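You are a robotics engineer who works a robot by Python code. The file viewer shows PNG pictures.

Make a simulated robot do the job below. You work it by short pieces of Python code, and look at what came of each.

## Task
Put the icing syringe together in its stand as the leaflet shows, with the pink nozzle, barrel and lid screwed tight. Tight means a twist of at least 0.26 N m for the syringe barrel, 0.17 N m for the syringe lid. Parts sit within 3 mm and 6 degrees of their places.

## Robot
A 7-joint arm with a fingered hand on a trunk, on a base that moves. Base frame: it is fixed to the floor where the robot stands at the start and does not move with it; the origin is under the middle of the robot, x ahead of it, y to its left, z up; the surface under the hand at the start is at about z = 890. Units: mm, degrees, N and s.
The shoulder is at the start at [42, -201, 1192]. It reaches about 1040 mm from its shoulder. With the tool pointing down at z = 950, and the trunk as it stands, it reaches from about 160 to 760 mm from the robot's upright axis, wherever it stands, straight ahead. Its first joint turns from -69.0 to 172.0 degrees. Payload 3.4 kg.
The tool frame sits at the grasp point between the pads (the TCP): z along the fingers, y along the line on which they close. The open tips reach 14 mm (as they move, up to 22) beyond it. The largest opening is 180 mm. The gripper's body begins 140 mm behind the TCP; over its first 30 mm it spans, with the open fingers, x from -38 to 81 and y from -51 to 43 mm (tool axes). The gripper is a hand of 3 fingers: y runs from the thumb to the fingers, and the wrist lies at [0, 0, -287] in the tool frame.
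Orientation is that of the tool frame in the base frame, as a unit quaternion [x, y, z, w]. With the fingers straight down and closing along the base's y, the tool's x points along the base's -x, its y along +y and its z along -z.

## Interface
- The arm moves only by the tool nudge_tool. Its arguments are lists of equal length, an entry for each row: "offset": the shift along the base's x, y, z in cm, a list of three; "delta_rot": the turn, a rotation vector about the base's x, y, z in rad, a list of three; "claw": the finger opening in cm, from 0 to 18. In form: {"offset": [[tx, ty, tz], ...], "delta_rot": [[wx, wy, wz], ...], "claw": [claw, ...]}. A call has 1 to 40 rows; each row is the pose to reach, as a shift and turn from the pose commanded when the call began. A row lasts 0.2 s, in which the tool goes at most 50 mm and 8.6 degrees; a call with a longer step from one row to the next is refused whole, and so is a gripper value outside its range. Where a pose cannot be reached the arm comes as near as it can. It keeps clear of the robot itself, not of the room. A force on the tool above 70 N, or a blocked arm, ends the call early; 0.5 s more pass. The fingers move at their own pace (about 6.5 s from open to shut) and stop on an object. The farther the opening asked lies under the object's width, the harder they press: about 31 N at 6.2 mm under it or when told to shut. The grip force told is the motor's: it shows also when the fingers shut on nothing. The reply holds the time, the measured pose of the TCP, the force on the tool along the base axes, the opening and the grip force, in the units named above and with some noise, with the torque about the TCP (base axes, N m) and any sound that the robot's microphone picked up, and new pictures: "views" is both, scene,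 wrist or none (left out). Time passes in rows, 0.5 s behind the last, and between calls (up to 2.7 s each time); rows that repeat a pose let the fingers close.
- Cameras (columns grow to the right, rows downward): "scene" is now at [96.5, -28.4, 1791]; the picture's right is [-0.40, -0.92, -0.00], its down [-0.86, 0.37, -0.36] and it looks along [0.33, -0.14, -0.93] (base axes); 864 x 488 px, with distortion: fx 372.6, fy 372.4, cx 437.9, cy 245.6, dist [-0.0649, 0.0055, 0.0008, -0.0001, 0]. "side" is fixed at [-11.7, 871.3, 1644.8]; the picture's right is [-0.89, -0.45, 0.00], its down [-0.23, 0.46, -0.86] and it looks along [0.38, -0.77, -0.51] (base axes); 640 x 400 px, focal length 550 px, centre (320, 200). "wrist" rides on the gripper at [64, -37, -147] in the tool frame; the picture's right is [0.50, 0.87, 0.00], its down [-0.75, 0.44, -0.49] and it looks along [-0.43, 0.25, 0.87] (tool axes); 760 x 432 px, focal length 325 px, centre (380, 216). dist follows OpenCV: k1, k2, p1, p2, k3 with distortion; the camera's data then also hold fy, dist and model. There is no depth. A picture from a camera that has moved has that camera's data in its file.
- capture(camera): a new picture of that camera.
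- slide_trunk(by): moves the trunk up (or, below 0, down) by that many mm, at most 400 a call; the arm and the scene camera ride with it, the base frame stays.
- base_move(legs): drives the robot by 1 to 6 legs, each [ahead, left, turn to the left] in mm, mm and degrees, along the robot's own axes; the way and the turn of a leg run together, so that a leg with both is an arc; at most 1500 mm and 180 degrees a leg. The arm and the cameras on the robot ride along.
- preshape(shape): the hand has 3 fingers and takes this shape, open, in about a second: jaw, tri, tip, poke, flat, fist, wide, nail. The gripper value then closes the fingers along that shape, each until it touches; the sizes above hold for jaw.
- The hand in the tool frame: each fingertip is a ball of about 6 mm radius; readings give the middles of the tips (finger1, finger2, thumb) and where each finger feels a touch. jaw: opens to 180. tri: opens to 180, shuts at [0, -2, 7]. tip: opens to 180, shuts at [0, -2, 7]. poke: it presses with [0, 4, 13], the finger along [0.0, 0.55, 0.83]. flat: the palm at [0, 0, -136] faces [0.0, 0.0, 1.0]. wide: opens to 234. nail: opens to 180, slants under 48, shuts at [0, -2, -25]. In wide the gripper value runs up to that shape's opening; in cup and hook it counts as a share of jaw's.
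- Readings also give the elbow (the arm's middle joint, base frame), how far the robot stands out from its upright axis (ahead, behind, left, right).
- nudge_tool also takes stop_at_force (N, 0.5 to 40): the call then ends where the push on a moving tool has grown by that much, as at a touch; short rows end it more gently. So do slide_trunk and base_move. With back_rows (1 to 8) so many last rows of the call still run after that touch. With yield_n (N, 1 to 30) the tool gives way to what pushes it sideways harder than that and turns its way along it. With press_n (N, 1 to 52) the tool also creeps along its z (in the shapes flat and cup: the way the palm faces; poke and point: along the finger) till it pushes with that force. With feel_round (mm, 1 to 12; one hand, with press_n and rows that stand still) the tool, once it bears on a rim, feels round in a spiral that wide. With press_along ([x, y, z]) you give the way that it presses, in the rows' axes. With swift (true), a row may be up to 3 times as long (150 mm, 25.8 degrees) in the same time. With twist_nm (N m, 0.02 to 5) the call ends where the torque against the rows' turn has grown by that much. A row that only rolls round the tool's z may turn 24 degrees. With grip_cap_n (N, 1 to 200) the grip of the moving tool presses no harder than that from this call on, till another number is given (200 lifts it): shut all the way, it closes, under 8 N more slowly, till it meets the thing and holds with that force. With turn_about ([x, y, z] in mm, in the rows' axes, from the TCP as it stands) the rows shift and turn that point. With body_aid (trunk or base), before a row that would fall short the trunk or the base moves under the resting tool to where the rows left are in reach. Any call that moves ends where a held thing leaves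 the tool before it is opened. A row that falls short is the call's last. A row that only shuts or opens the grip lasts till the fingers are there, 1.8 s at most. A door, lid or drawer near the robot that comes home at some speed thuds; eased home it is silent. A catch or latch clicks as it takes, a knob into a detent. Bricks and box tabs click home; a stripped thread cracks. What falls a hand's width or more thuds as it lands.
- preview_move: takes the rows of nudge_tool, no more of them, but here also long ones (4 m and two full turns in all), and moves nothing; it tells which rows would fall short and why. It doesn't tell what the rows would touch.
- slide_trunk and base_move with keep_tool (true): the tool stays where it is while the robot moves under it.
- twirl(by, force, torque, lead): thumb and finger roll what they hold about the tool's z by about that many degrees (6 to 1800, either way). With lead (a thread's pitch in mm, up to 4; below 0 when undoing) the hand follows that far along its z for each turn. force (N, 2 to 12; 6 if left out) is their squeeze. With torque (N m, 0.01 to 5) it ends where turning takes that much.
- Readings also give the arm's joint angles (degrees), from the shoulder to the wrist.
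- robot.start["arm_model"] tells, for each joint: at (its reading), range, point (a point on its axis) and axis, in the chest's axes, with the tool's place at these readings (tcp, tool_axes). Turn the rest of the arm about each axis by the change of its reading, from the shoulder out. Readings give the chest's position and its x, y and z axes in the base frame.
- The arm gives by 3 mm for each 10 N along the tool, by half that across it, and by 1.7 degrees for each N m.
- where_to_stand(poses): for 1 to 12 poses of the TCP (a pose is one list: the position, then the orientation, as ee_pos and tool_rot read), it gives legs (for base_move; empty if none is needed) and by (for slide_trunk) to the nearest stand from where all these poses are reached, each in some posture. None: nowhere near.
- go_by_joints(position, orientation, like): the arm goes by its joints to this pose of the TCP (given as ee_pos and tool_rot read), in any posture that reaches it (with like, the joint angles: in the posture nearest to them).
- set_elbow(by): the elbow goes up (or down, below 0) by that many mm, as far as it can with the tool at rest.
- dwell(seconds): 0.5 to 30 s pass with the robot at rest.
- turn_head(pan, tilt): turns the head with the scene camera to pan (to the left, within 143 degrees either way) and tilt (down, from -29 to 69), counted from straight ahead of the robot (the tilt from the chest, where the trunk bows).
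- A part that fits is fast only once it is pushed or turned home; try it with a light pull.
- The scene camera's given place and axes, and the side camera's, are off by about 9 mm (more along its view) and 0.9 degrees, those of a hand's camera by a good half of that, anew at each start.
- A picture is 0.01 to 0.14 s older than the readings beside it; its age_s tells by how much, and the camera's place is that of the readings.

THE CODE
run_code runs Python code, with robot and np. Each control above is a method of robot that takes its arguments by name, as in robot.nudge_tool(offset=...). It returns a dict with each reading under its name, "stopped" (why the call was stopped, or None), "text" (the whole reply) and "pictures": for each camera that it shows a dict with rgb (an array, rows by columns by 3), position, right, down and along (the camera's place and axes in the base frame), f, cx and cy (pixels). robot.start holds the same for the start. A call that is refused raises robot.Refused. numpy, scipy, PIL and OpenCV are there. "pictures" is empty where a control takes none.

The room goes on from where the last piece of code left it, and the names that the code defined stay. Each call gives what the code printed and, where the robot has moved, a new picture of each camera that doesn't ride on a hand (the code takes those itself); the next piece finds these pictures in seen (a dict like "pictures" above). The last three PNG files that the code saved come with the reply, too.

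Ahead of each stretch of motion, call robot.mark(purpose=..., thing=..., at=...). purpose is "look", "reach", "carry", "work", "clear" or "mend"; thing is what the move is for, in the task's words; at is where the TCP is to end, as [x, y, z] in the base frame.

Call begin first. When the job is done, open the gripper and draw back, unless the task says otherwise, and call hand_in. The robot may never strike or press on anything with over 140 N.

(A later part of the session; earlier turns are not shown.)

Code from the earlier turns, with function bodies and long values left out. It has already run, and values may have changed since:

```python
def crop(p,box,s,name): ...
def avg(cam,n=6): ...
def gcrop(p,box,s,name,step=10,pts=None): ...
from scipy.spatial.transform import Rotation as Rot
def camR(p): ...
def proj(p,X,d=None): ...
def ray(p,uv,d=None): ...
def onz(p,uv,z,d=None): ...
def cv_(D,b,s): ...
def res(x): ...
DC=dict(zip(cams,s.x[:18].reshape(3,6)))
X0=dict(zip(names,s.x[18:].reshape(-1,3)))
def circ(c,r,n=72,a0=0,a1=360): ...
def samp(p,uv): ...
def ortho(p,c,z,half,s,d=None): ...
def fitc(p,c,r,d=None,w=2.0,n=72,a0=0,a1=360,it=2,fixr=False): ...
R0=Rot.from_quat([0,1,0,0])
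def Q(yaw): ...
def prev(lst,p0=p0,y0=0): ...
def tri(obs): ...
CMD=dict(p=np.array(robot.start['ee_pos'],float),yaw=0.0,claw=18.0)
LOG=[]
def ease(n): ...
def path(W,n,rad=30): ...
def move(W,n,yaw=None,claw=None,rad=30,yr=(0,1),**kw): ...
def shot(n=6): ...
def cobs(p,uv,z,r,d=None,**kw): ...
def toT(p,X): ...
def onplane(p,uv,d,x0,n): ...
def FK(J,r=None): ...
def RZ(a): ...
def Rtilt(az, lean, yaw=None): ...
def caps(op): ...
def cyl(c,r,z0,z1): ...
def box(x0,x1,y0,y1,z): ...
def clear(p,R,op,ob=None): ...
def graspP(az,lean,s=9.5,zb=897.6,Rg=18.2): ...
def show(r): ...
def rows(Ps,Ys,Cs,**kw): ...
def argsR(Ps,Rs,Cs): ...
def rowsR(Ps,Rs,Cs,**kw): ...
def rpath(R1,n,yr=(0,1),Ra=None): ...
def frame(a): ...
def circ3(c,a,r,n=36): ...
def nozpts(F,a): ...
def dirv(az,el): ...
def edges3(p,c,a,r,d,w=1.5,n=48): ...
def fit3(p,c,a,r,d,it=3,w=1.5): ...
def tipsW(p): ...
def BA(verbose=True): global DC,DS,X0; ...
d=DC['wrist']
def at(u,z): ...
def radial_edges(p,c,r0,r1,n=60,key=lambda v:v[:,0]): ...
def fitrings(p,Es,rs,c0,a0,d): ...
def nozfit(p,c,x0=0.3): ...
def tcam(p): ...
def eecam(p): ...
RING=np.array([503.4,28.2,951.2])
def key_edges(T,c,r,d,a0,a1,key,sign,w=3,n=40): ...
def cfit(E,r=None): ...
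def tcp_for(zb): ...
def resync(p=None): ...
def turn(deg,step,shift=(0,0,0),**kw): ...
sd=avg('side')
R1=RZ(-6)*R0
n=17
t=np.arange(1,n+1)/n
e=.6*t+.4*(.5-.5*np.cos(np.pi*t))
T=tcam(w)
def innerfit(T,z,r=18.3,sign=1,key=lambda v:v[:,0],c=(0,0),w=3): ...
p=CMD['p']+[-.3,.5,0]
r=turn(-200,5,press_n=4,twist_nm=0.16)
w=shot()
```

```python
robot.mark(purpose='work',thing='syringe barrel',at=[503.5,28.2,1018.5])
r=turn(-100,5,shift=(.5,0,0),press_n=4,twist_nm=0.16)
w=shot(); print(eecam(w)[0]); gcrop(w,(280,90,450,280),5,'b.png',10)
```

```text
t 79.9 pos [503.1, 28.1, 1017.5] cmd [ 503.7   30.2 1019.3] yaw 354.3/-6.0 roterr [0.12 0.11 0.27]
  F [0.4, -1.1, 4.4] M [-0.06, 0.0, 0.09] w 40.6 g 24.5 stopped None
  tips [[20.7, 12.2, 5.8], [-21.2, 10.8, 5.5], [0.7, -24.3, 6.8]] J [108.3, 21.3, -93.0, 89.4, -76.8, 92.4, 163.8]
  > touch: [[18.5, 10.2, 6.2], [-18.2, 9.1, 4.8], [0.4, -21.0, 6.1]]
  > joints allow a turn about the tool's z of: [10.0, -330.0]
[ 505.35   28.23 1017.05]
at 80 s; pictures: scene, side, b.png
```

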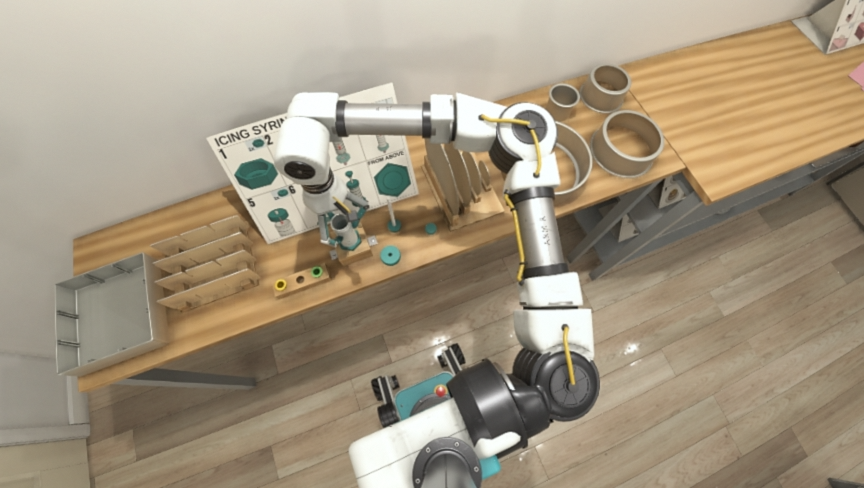

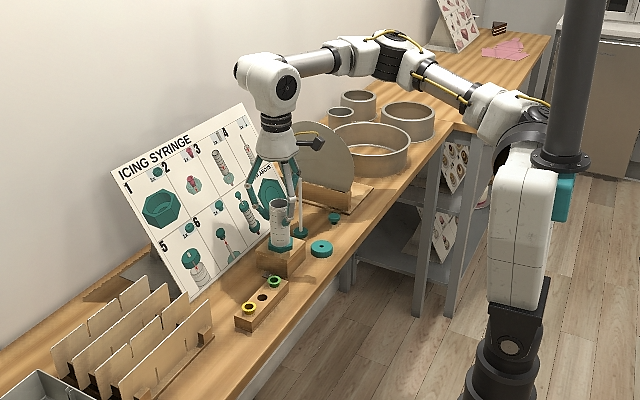

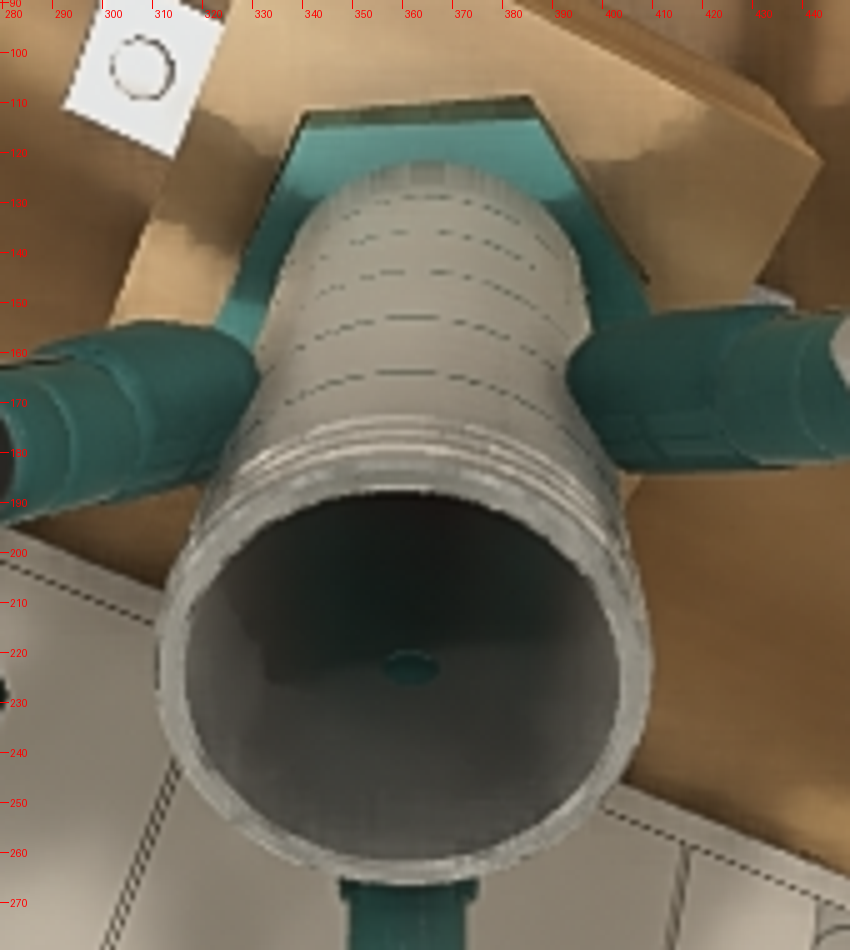

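```python
robot.mark(purpose='reach',thing='syringe barrel',at=[503.5,28.2,1018.5])
p=CMD['p']+[0,0,1.0]
r=rows([p]*3,[-6]*3,[5.8]*3)
n=9; t=np.arange(1,n+1)/n; e=.6*t+.4*(.5-.5*np.cos(np.pi*t))
r=rows([p]*n,-6+150*e,[5.8]*n)
w=shot(); T=tcam(w); x=innerfit(T,-29); print(x)
robot.mark(purpose='work',thing='syringe barrel',at=[503.5,28.2,1018])
p=CMD['p']+CMD['R'].apply(np.r_[np.clip(x[:2],-2,2)*.7,0])
r=rows([p]*3,[144]*3,[4.6,0,0],grip_cap_n=28)
CMD['p'][2]=r['ee_pos'][2]
r=turn(-120,3,press_n=4,twist_nm=0.24)
w=shot(); print(eecam(w)[0]); gcrop(w,(280,90,450,280),5,'b.png',10)
```

```text
t 81.8 pos [504.5, 26.9, 1016.8] cmd [ 503.7   30.2 1018.5] yaw 354.2/-6.0 roterr [ 0.23 -0.01  0.16]
  F [-0.4, -2.0, 0.8] M [0.03, 0.0, 0.0] w 57.6 g 0.0 stopped None
  tips [[30.8, 16.9, 6.9], [-29.1, 16.9, 7.0], [0.8, -34.9, 6.8]] J [108.3, 21.5, -93.0, 89.6, -76.9, 92.3, 163.8]
  > mean force: [0.15, -0.06, -0.18]
  > joints allow a turn about the tool's z of: [10.0, -330.0]
t 84.3 pos [504.5, 29.3, 1016.6] cmd [ 503.7   30.2 1018.5] yaw 144.1/144.0 roterr [ 0.11 -0.04  0.11]
  F [-0.4, -0.7, 0.3] M [0.0, 0.0, 0.01] w 57.6 g 0.0 stopped None
  tips [[31.4, 17.9, 6.5], [-29.1, 16.9, 7.0], [0.8, -34.9, 6.8]] J [102.9, 21.2, -85.6, 89.6, -81.9, 97.5, 15.1]
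  > joints allow a turn about the tool's z of: [160.0, -180.0]
[-0.04 -0.11 18.57]
t 85.7 pos [502.1, 28.2, 1016.6] cmd [ 503.72   30.28 1018.5 ] yaw 144.1/144.0 roterr [0.14 0.07 0.11]
  F [0.3, -0.5, 0.2] M [-0.01, -0.02, 0.02] w 41.2 g 28.5 stopped None
  tips [[20.0, 12.7, 6.4], [-19.7, 12.8, 6.3], [0.4, -23.5, 4.5]] J [102.9, 21.1, -85.6, 89.6, -81.9, 97.6, 15.3]
  > mean force: [-0.27, -0.34, -0.25]
  > touch: [[18.0, 11.4, 6.7], [-18.6, 11.6, 6.1], [0.7, -19.6, 4.8]]
  > joints allow a turn about the tool's z of: [160.0, -180.0]
t 94.7 pos [504.5, 29.6, 1015.9] cmd [ 503.72   30.28 1016.6 ] yaw 30.0/24.0 roterr [0.31 0.18 6.02]
  F [-1.0, 0.8, 1.0] M [-0.01, -0.04, 0.24] w 41.8 g 27.6 stopped stopped in row 39: the torque grew by the amount asked; the commanded pose is now the measured one
  tips [[21.2, 11.0, 6.2], [-20.4, 12.3, 6.1], [-0.2, -24.2, 4.2]] J [105.8, 21.4, -89.9, 89.6, -79.1, 94.3, 128.5]
  > touch: [[18.7, 9.7, 5.2], [-17.7, 10.5, 5.9], [-0.2, -21.3, 5.1]]
  > joints allow a turn about the tool's z of: [40.0, -300.0]
  > stopped in row 39: the torque grew by the amount asked; the commanded pose is now the measured one
[ 503.75   28.32 1014.05]
at 95 s; pictures: scene, side, b.png
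```

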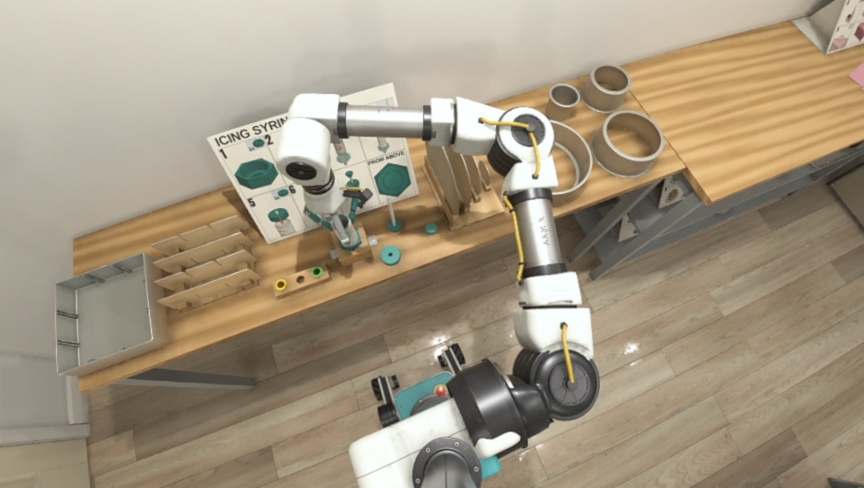

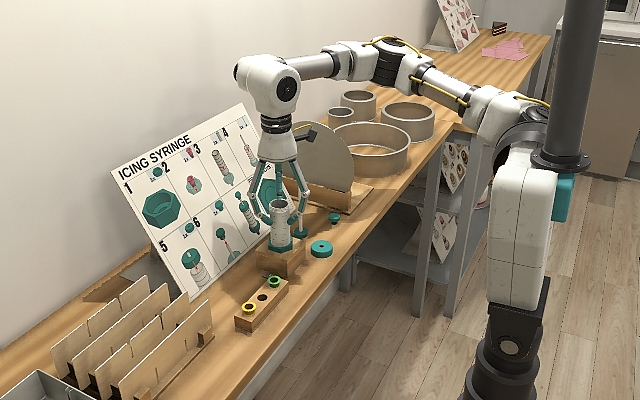

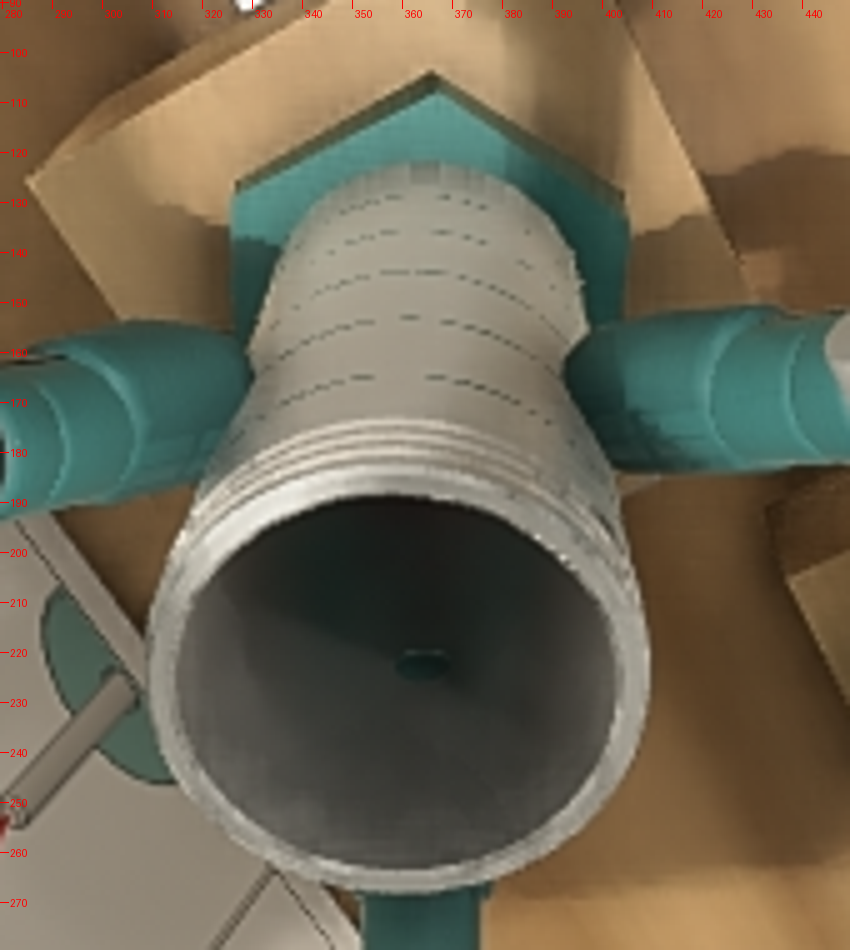

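```python
resync([504.0,28.8,1015.3])
robot.mark(purpose='work',thing='syringe barrel',at=[503.5,28.2,1015])
r=turn(-36,1.8,press_n=3,twist_nm=0.11)
print(CMD['yaw'])
w=shot(); print(eecam(w)[0]); gcrop(w,(280,90,450,280),5,'b.png',10)
```

```text
t 96.1 pos [504.6, 29.5, 1015.9] cmd [ 504.    28.8 1015.3] yaw 26.2/-6.0 roterr [ 0.47  0.09 32.22]
  F [0.0, 2.0, -0.7] M [0.0, 0.02, 0.34] w 41.8 g 27.7 stopped stopped in row 4: the torque grew by the amount asked; the commanded pose is now the measured one
  tips [[21.1, 11.7, 5.6], [-20.4, 12.3, 6.1], [-0.2, -24.2, 4.2]] J [105.9, 21.5, -90.0, 89.6, -78.9, 94.1, 132.1]
  > touch: [[17.5, 10.5, 5.5], [-17.6, 10.3, 6.1], [0.0, -21.3, 4.4]]
  > joints allow a turn about the tool's z of: [40.0, -300.0]
  > stopped in row 4: the torque grew by the amount asked; the commanded pose is now the measured one
26.238258096725524
[ 504.32   29.29 1015.77]
at 96 s; pictures: scene, side, b.png
```

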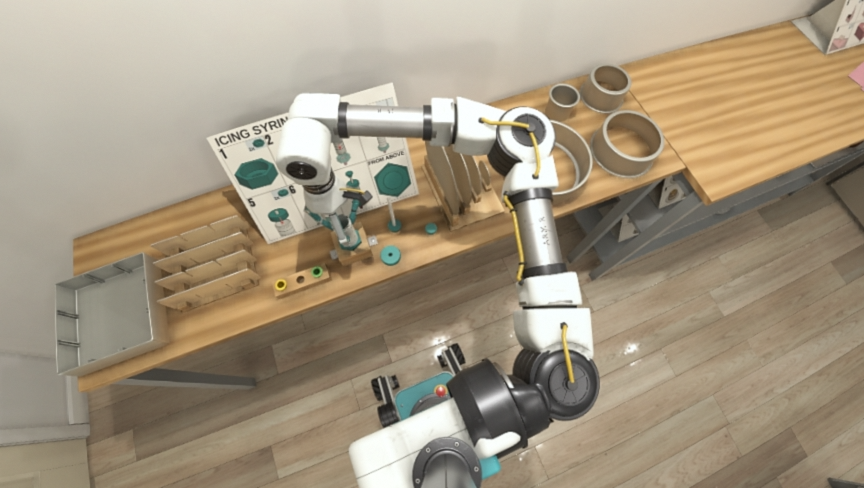

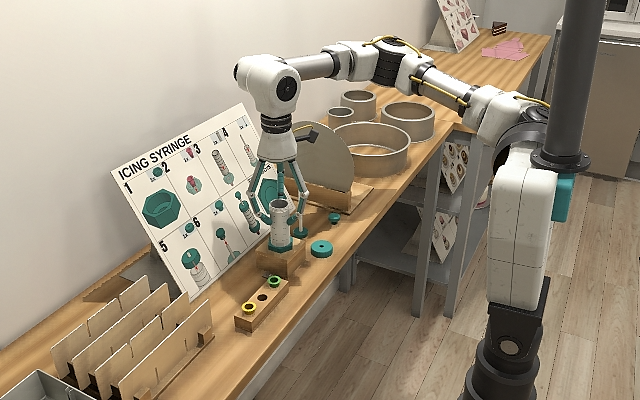

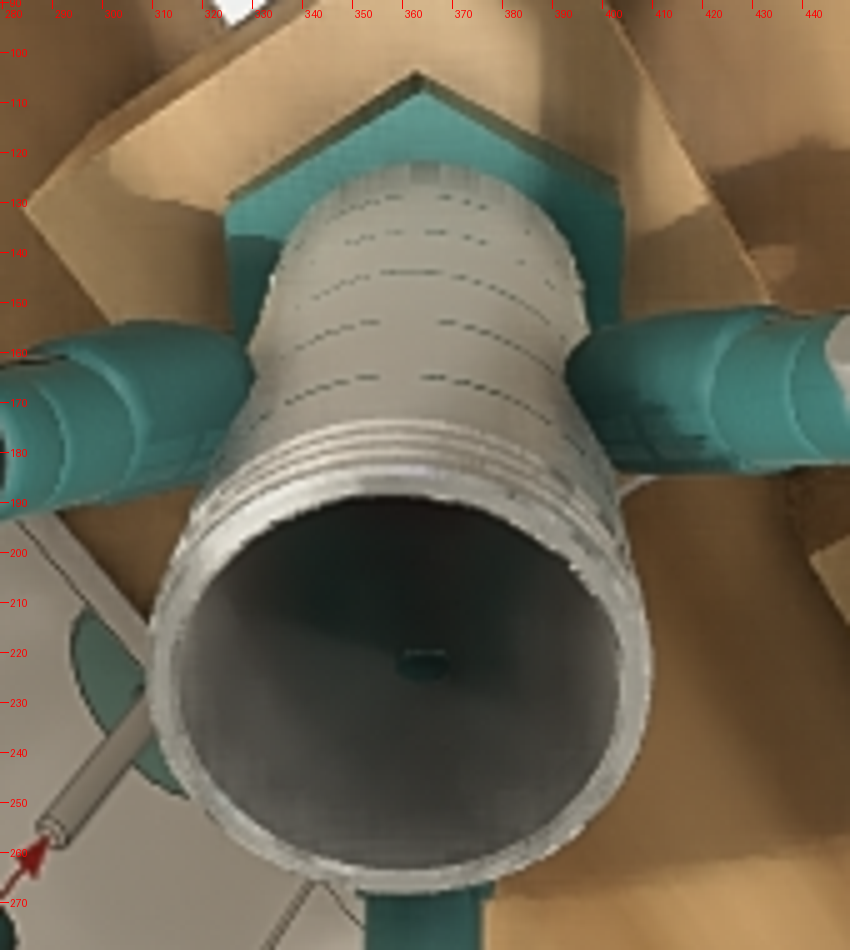

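```python
resync([504.4,29.3,1015.8])
robot.mark(purpose='work',thing='syringe barrel',at=[503.5,28.2,1015])
r=turn(-2.0,1.0,twist_nm=0.08)
print(CMD['yaw'])
```

```text
t 97.2 pos [504.7, 29.5, 1015.9] cmd [ 504.4   29.3 1015.8] yaw 25.3/24.2 roterr [0.51 0.34 1.06]
  F [-0.8, 1.5, 0.4] M [-0.04, 0.0, 0.39] w 41.8 g 28.1 stopped stopped in row 2: the torque grew by the amount asked; the commanded pose is now the measured one
  tips [[21.1, 11.7, 5.6], [-20.4, 12.3, 6.1], [-0.2, -24.2, 4.2]] J [105.8, 21.5, -90.0, 89.5, -78.8, 94.1, 133.1]
  > touch: [[18.1, 10.2, 5.5], [-18.2, 10.3, 5.9], [-0.3, -20.9, 5.1]]
  > joints allow a turn about the tool's z of: [40.0, -300.0]
  > stopped in row 2: the torque grew by the amount asked; the commanded pose is now the measured one
25.29318528931308
at 97 s; pictures: scene, side
```

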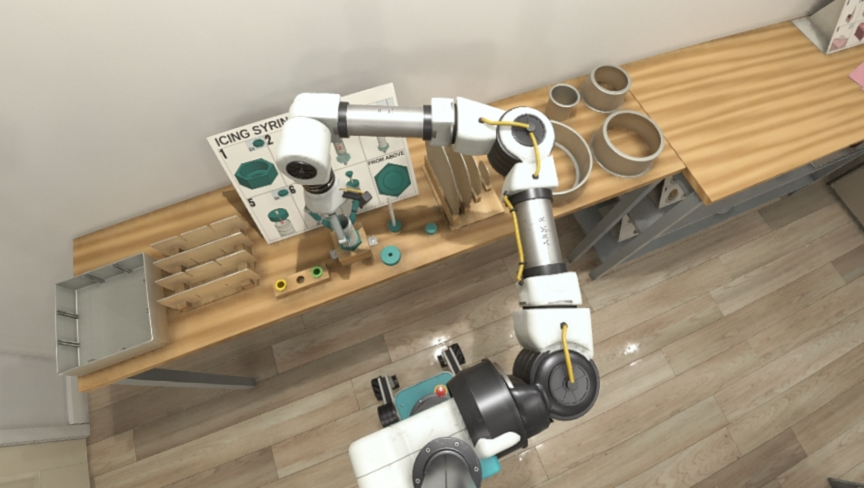

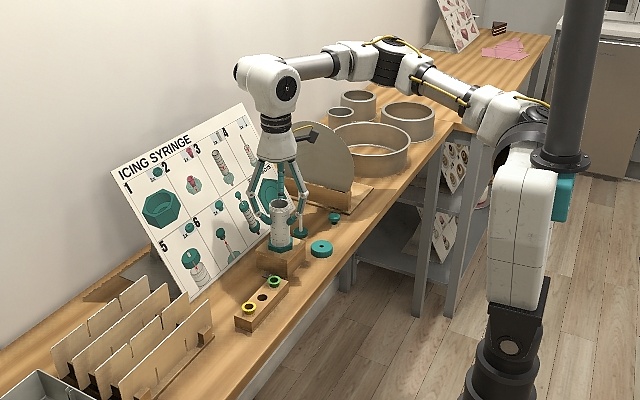

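```python
resync([504.6,29.4,1015.9]); CMD['R']=Rot.from_quat(LOG[-1]['tool_rot'])
robot.mark(purpose='clear',thing='syringe barrel',at=[504,28,1090])
r=rows([CMD['p']]*2,[CMD['yaw']]*2,[5.8]*2)
w=shot(); T=tcam(w); print('barrel top',[ (z,innerfit(T,z)) for z in (-29,-31,-33)],eecam(w)[0])
ROD=np.array([519.0,-91.5,1048]); n=20
Ps=path([[504.6,29.4,1100],ROD+[0,0,55],ROD+[0,0,30]],n,28); Rs=rpath(RZ(140)*R0,n,(0.05,.95))
robot.mark(purpose='reach',thing='plunger',at=[519,-91.5,1035])
CMD['yaw']=140; r=rowsR(Ps,Rs,[5.8]*8+[4.0]*(n-8))
w=shot(); print(eecam(w)[0])
gcrop(w,(0,0,760,432),2,'a.png',40,pts=np.r_[proj(w,circ([*RING[:2],1046],18.3),d),proj(w,circ(X0['lid'],5.4),d),proj(w,circ(X0['knob'],14.4),d)])
gcrop(w,(300,70,430,230),7,'b.png',10,pts=np.r_[proj(w,circ(ROD,4,24),d),proj(w,circ([*ROD[:2],901],17.7),d)])
```

```text
t 98.7 pos [504.4, 30.1, 1015.9] cmd [ 504.6   29.4 1015.9] yaw 24.6/25.3 roterr [-0.11 -0.02 -0.7 ]
  F [0.9, 0.1, -0.4] M [0.0, -0.01, 0.0] w 58.5 g 0.1 stopped None
  tips [[29.9, 16.6, 6.3], [-30.1, 17.2, 6.9], [0.8, -35.3, 7.2]] J [105.9, 21.5, -90.1, 89.5, -78.8, 94.0, 133.8]
  > mean force: [-0.04, 0.09, 0.32]
  > joints allow a turn about the tool's z of: [40.0, -300.0]
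barrel top [(-29, array([-0.6 , -0.11, 18.74])), (-31, array([ 0.53, -0.59, 18.42])), (-33, array([ 1.64, -1.09, 18.1 ]))] [ 503.91   29.34 1014.95]
t 103.1 pos [519.1, -92.3, 1075.7] cmd [ 519.   -91.5 1078. ] yaw 139.1/140.0 roterr [ 0.44  0.21 -0.86]
  F [0.0, -0.3, -0.1] M [0.0, 0.02, -0.01] w 41.3 g 0.1 stopped None
  tips [[22.2, 12.9, 7.1], [-22.6, 13.1, 7.0], [0.1, -26.5, 6.8]] J [109.1, 36.0, -86.0, 91.9, -77.1, 102.0, 8.5]
  > joints allow a turn about the tool's z of: [170.0, -180.0]
[ 517.68  -92.47 1076.73]
at 103 s; pictures: scene, side, a.png, b.png
```

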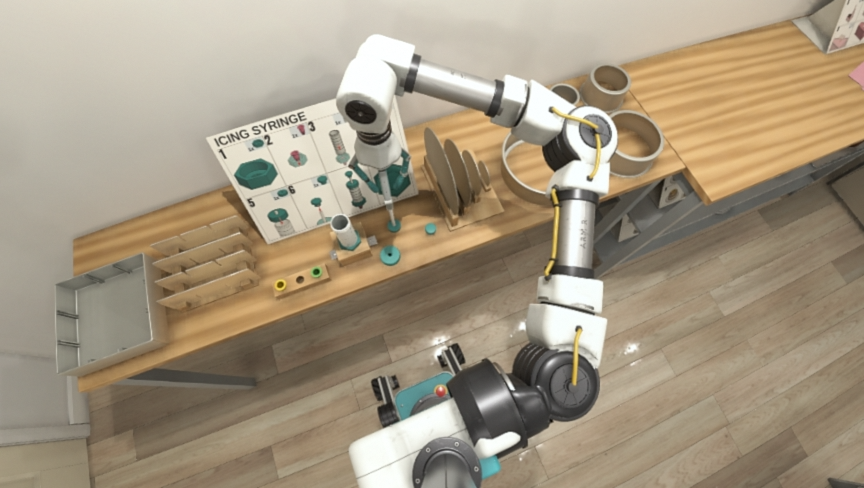

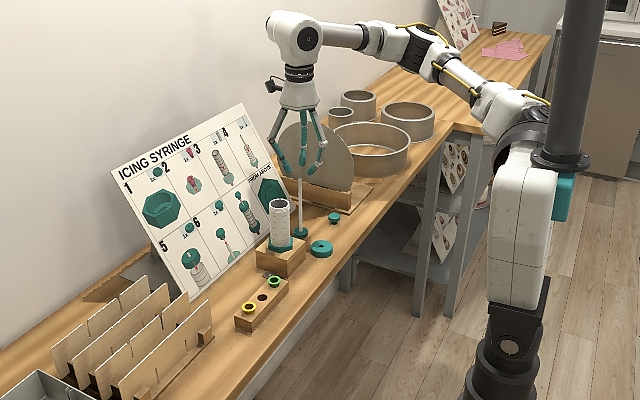

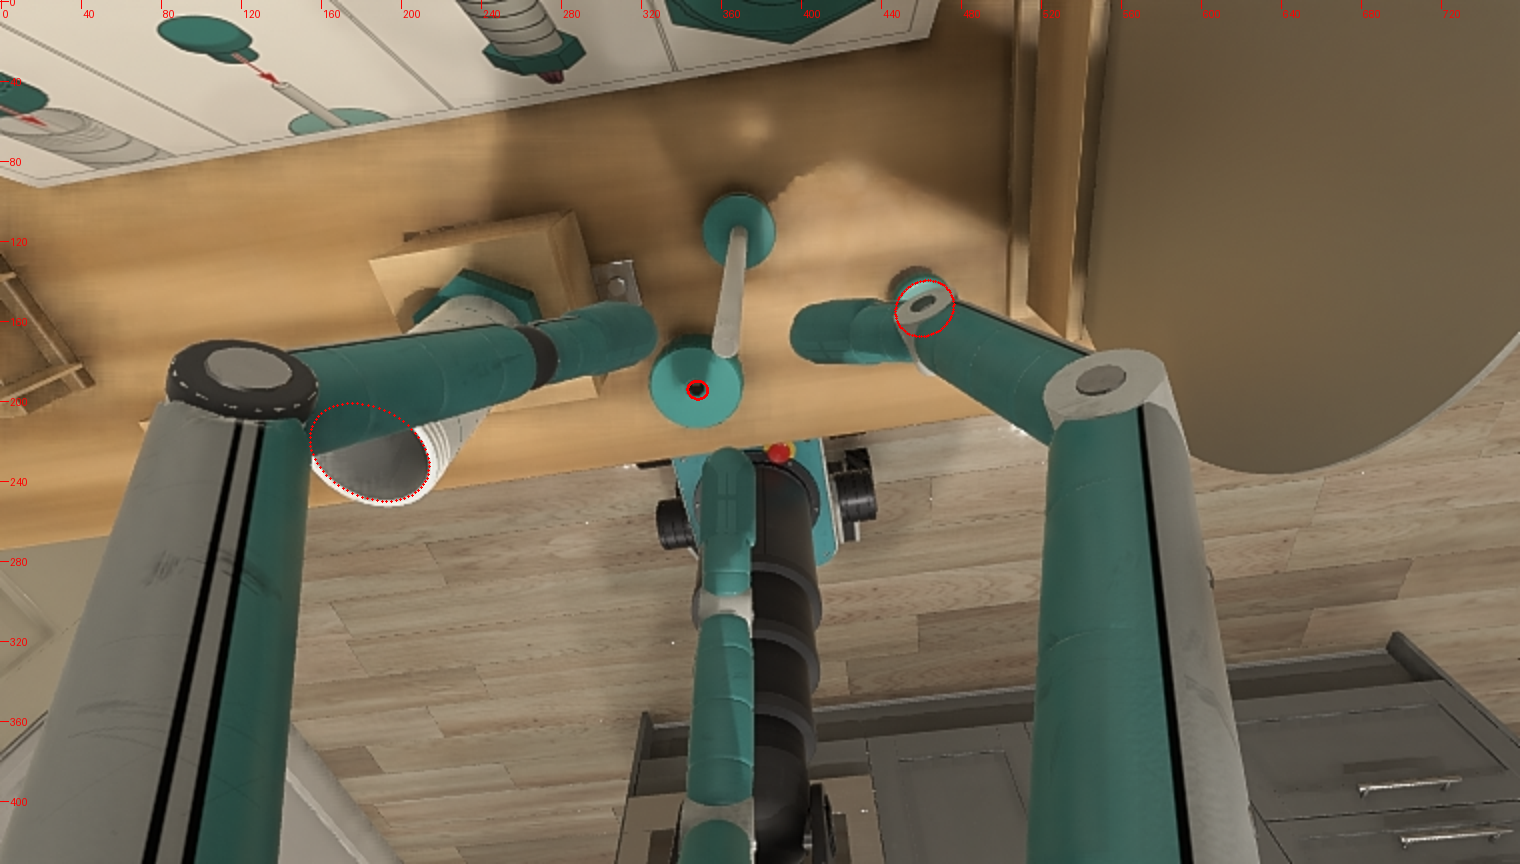

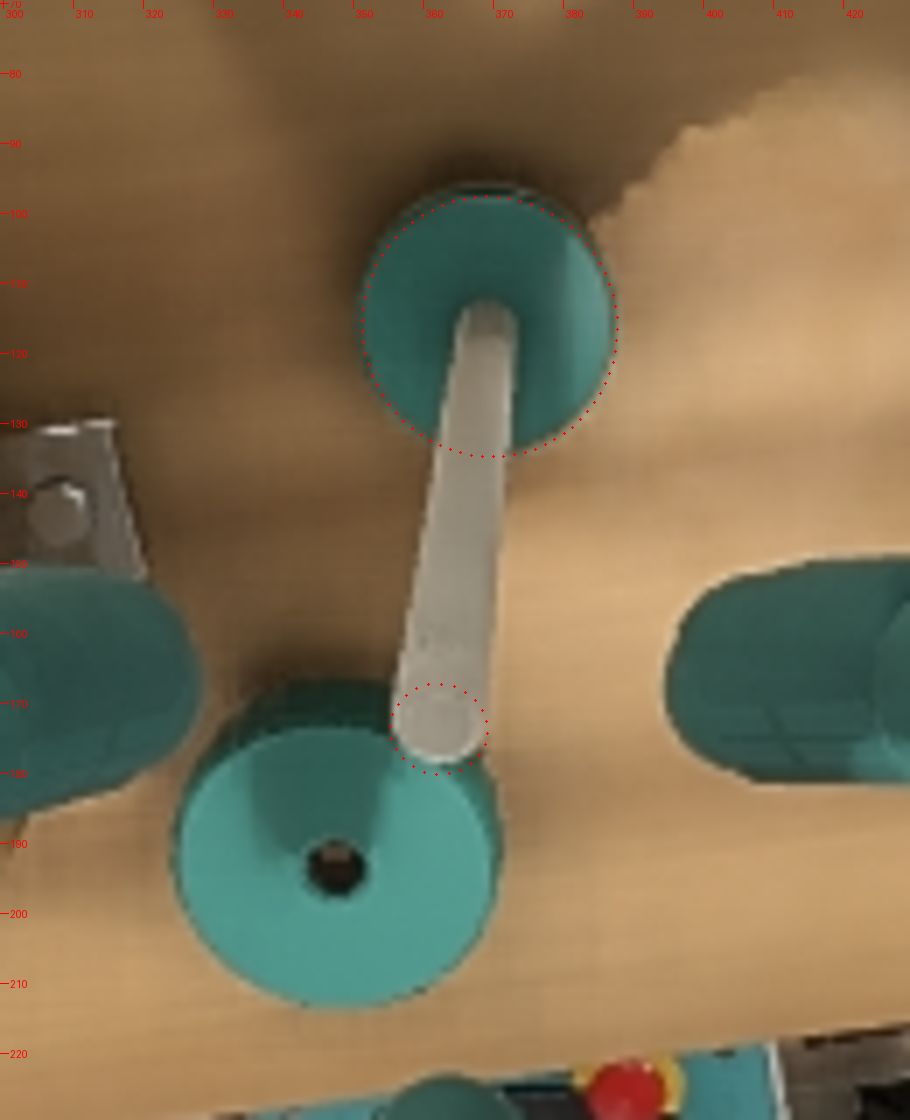

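```python
print(fitc(w,[*ROD[:2],901],17.7,d,w=1.2))
CMD['R']=Rot.from_quat(LOG[-1]['tool_rot']); n=7
robot.mark(purpose='reach',thing='plunger',at=[519.3,-91.3,1035])
r=rowsR(path([[519.9,-90.5,1065],[519.9,-90.5,1036.5]],n,8),rpath(RZ(140)*R0,n,(0,.5)),[4.0]*3+[2.6]*4)
w=shot(); T=tcam(w); print(eecam(w)[0]); zt=w['ee'][2]
print(fitc(T,[0,0,zt-901],17.7,d,w=1.5,it=3))
gcrop(w,(310,90,420,230),8,'b.png',10,pts=np.r_[proj(T,circ([0,0,zt-1046.5],4,24),d),proj(T,circ([0,0,zt-901],17.7),d)])
```

```text
(array([519.34, -91.17, 901.  ]), np.float64(17.58051622767017), np.float64(0.22188946978384294))
t 105.1 pos [518.7, -91.2, 1036.0] cmd [ 519.9  -90.5 1036.5] yaw 140.1/140.0 roterr [0.   0.   0.12]
  F [0.5, 0.4, 0.6] M [-0.02, 0.0, -0.01] w 26.8 g 0.1 stopped None
  tips [[16.5, 9.7, 7.8], [-17.5, 10.4, 6.6], [0.6, -19.2, 6.4]] J [105.9, 36.4, -87.3, 94.0, -79.9, 99.1, 8.4]
  > joints allow a turn about the tool's z of: [170.0, -180.0]
[ 518.7   -90.93 1036.1 ]
(array([  0.19,  -0.68, 135.  ]), np.float64(17.628600424385816), np.float64(0.1794181432116453))
at 105 s; pictures: scene, side, b.png
```

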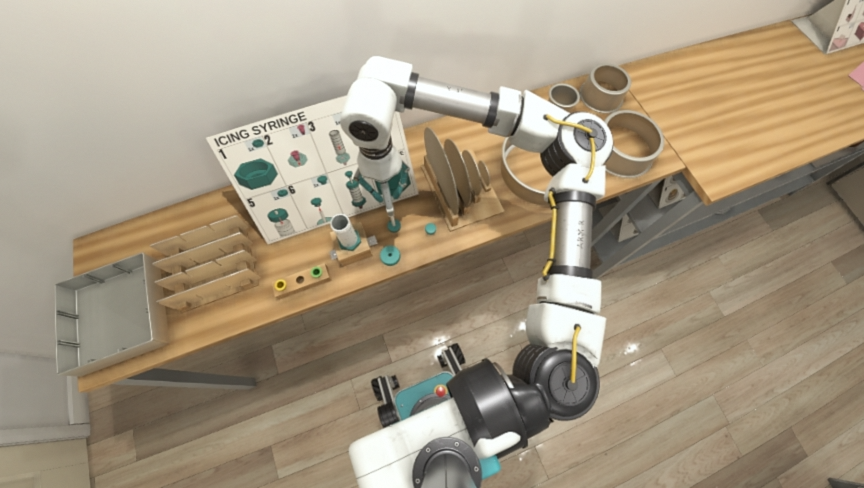

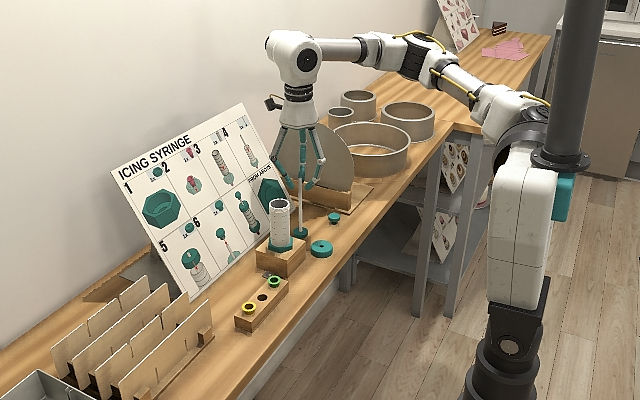

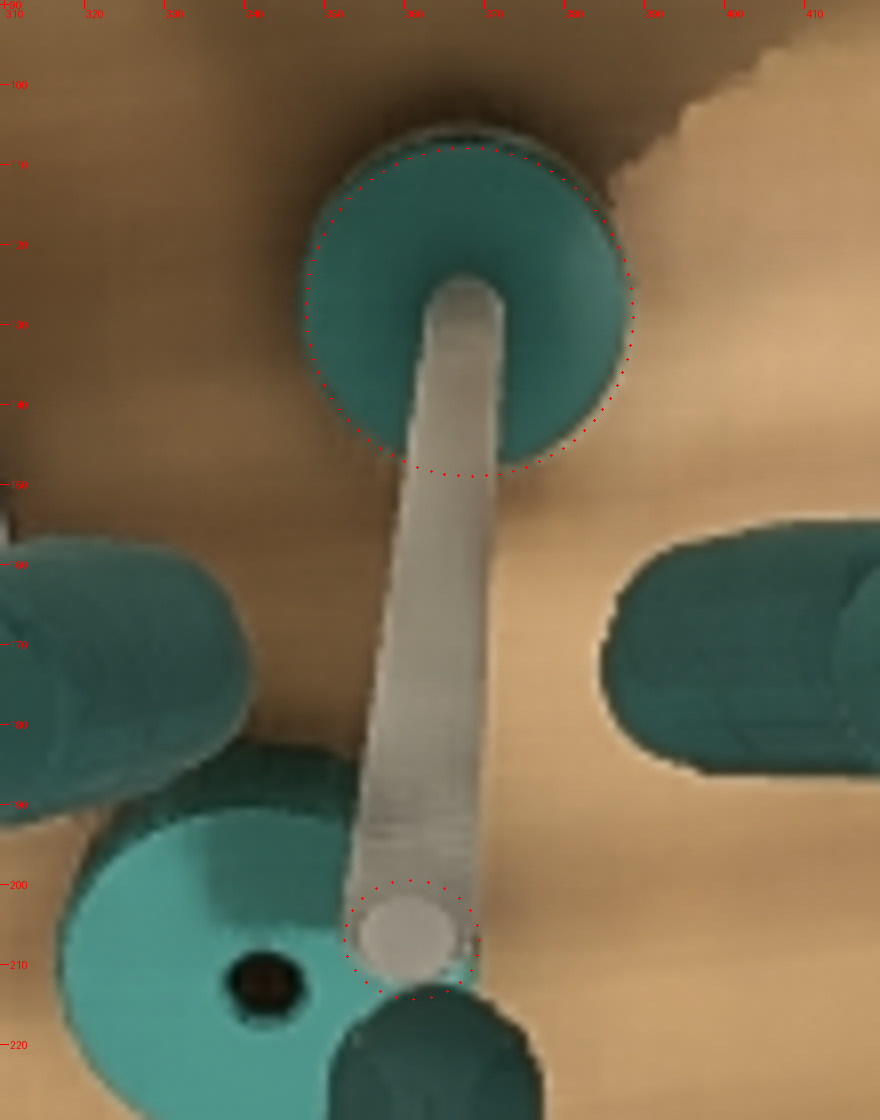

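```python
robot.mark(purpose='reach',thing='plunger',at=[519.3,-91.3,1036])
r=rows([CMD['p']]*3,[140]*3,[1.4,0,0],grip_cap_n=12)
w=shot(); T=tcam(w); zt=w['ee'][2]
print(fitc(T,[0,0,135],17.7,d,w=1.5,it=3))
gcrop(w,(310,90,420,230),8,'b.png',10,pts=np.r_[proj(T,circ([0,0,-10.5],4,24),d),proj(T,circ([0,0,135],17.7),d)])
n=20; BIAS=np.array([1.2,.6,.5]); BT=np.array([503.7,28.6,1046.3])
Ps=path([[*CMD['p'][:2],1222],[*(BT+BIAS)[:2],1222],[*(BT+BIAS)[:2],1205]],n,45); Rs=rpath(RZ(230)*R0,n,(.1,.85))
print(robot.preview_move(**argsR(Ps,Rs,[0]*n))['text'])
```

```text
t 106.9 pos [518.8, -91.3, 1036.0] cmd [ 519.9  -90.5 1036.5] yaw 140.1/140.0 roterr [0.   0.   0.12]
  F [-0.2, -0.5, -0.7] M [0.02, 0.01, 0.01] w 5.9 g 12.4 stopped None
  tips [[6.1, 4.1, 5.5], [-8.2, 3.1, 6.6], [0.5, -6.6, 6.3]] J [105.9, 36.4, -87.3, 94.0, -79.9, 99.1, 8.4]
  > mean force: [0.03, -0.05, 0.34]
  > touch: [[2.0, 1.8, 6.2], [-5.4, 3.9, 6.7], [-0.1, -3.0, 5.2]]
  > joints allow a turn about the tool's z of: [170.0, -180.0]
(array([  2.23,  -1.96, 135.  ]), np.float64(17.645253055970425), np.float64(0.18665117332334624))
every row is in reach
fingertips at the last pose, as now bent (base frame): [[511.0, 30.0, 1198.0], [502.0, 20.0, 1197.0], [499.0, 33.0, 1198.0]]
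at 107 s; pictures: scene, side, b.png
```

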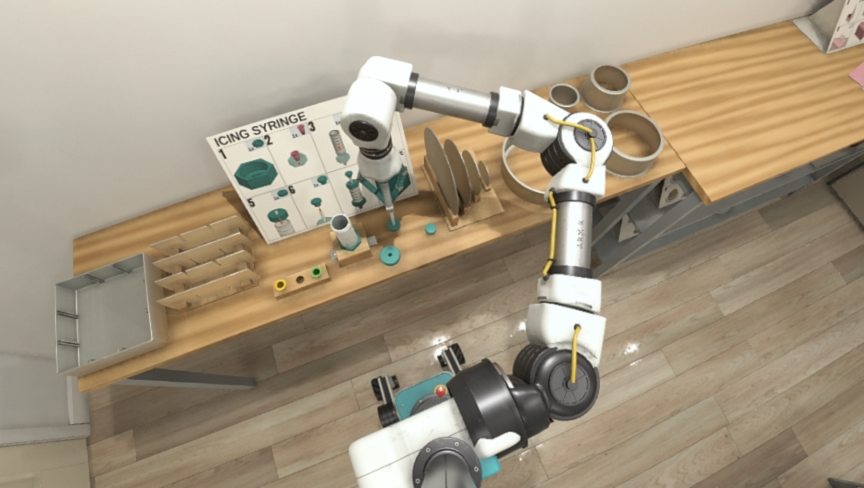

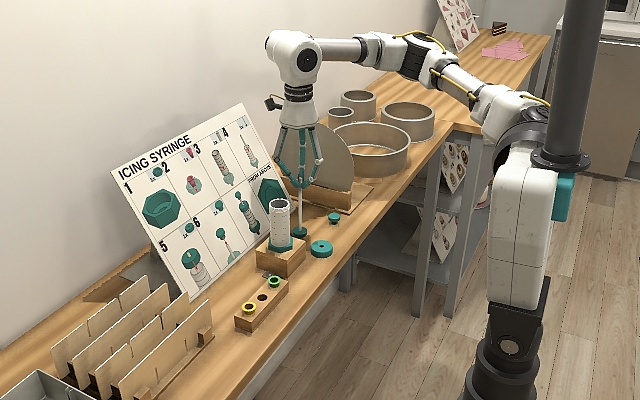

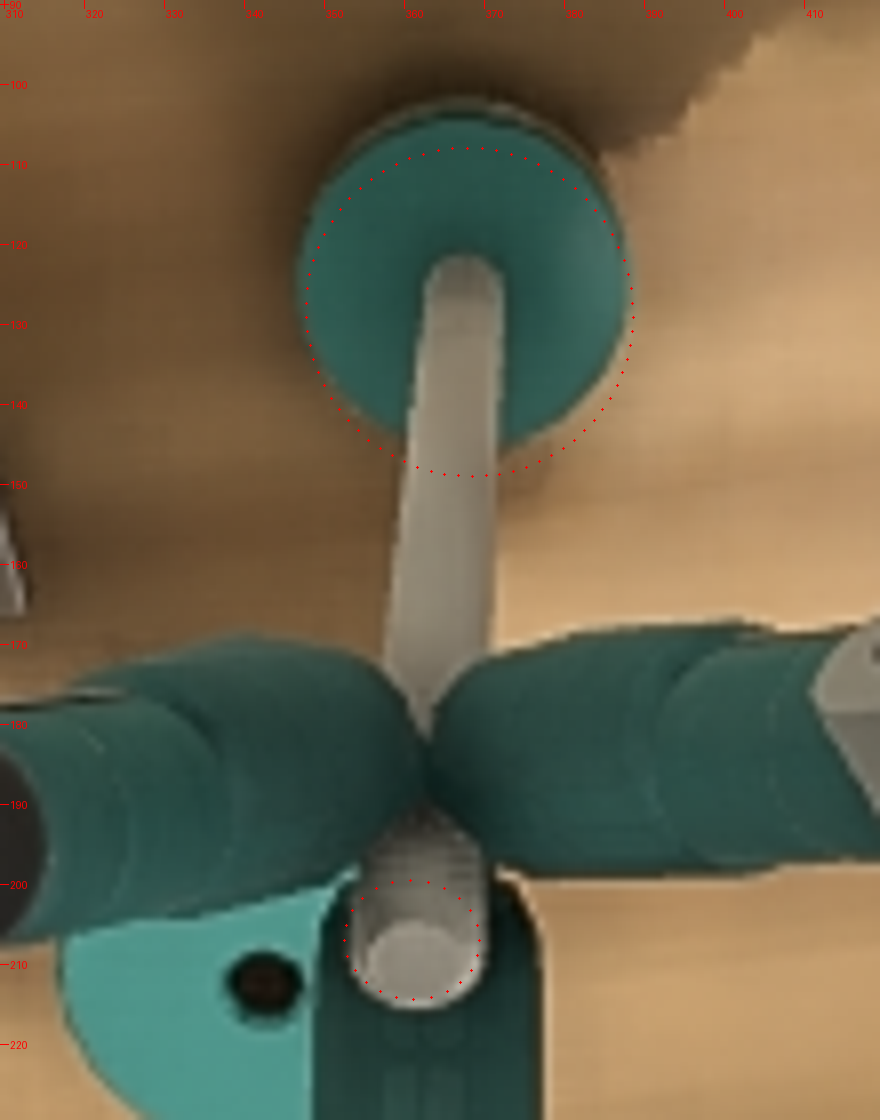

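```python
robot.mark(purpose='carry',thing='plunger',at=[503.7,28.6,1205])
n=24; Ps=path([[*CMD['p'][:2],1222],[*(BT+BIAS)[:2],1222],[*(BT+BIAS)[:2],1205]],n,45); Rs=rpath(RZ(230)*R0,n,(.1,.8))
CMD['yaw']=230; r=rowsR(Ps,Rs,[0]*n)
w=shot(); T=tcam(w); print(eecam(w)[0])
gcrop(w,(310,80,420,230),8,'b.png',10,pts=np.r_[proj(T,circ([0,0,-10.5],4,24),d),proj(T,circ([0,0,135],17.7),d),proj(w,circ(BT,20.8),d)])
sd=avg('side'); sc=avg('scene')
gcrop(sd,(250,110,310,220),10,'c.png',10,pts=np.r_[proj(sd,circ(BT,20.8),DC['side'])])
gcrop(sc,(300,170,380,250),10,'a.png',10,pts=np.r_[proj(sc,circ(BT,20.8),DC['scene'])])
```

```text
t 112.2 pos [504.8, 30.4, 1202.8] cmd [ 504.9   29.2 1205. ] yaw 230.3/230.0 roterr [ 0.41 -0.06  0.31]
  F [-0.6, -1.4, -0.9] M [-0.04, -0.02, -0.01] w 5.9 g 11.8 stopped None
  tips [[6.1, 4.1, 5.5], [-8.2, 3.1, 6.6], [0.5, -6.6, 6.3]] J [125.9, 17.1, -93.1, 74.6, -62.0, 103.5, -80.1]
  > touch: [[2.2, 2.3, 6.2], [-5.1, 1.6, 7.3], [-0.3, -2.7, 5.9]]
  > joints allow a turn about the tool's z of: [280.0, -90.0]
[ 505.15   30.48 1204.47]
at 112 s; pictures: scene, side, b.png, c.png, a.png
```

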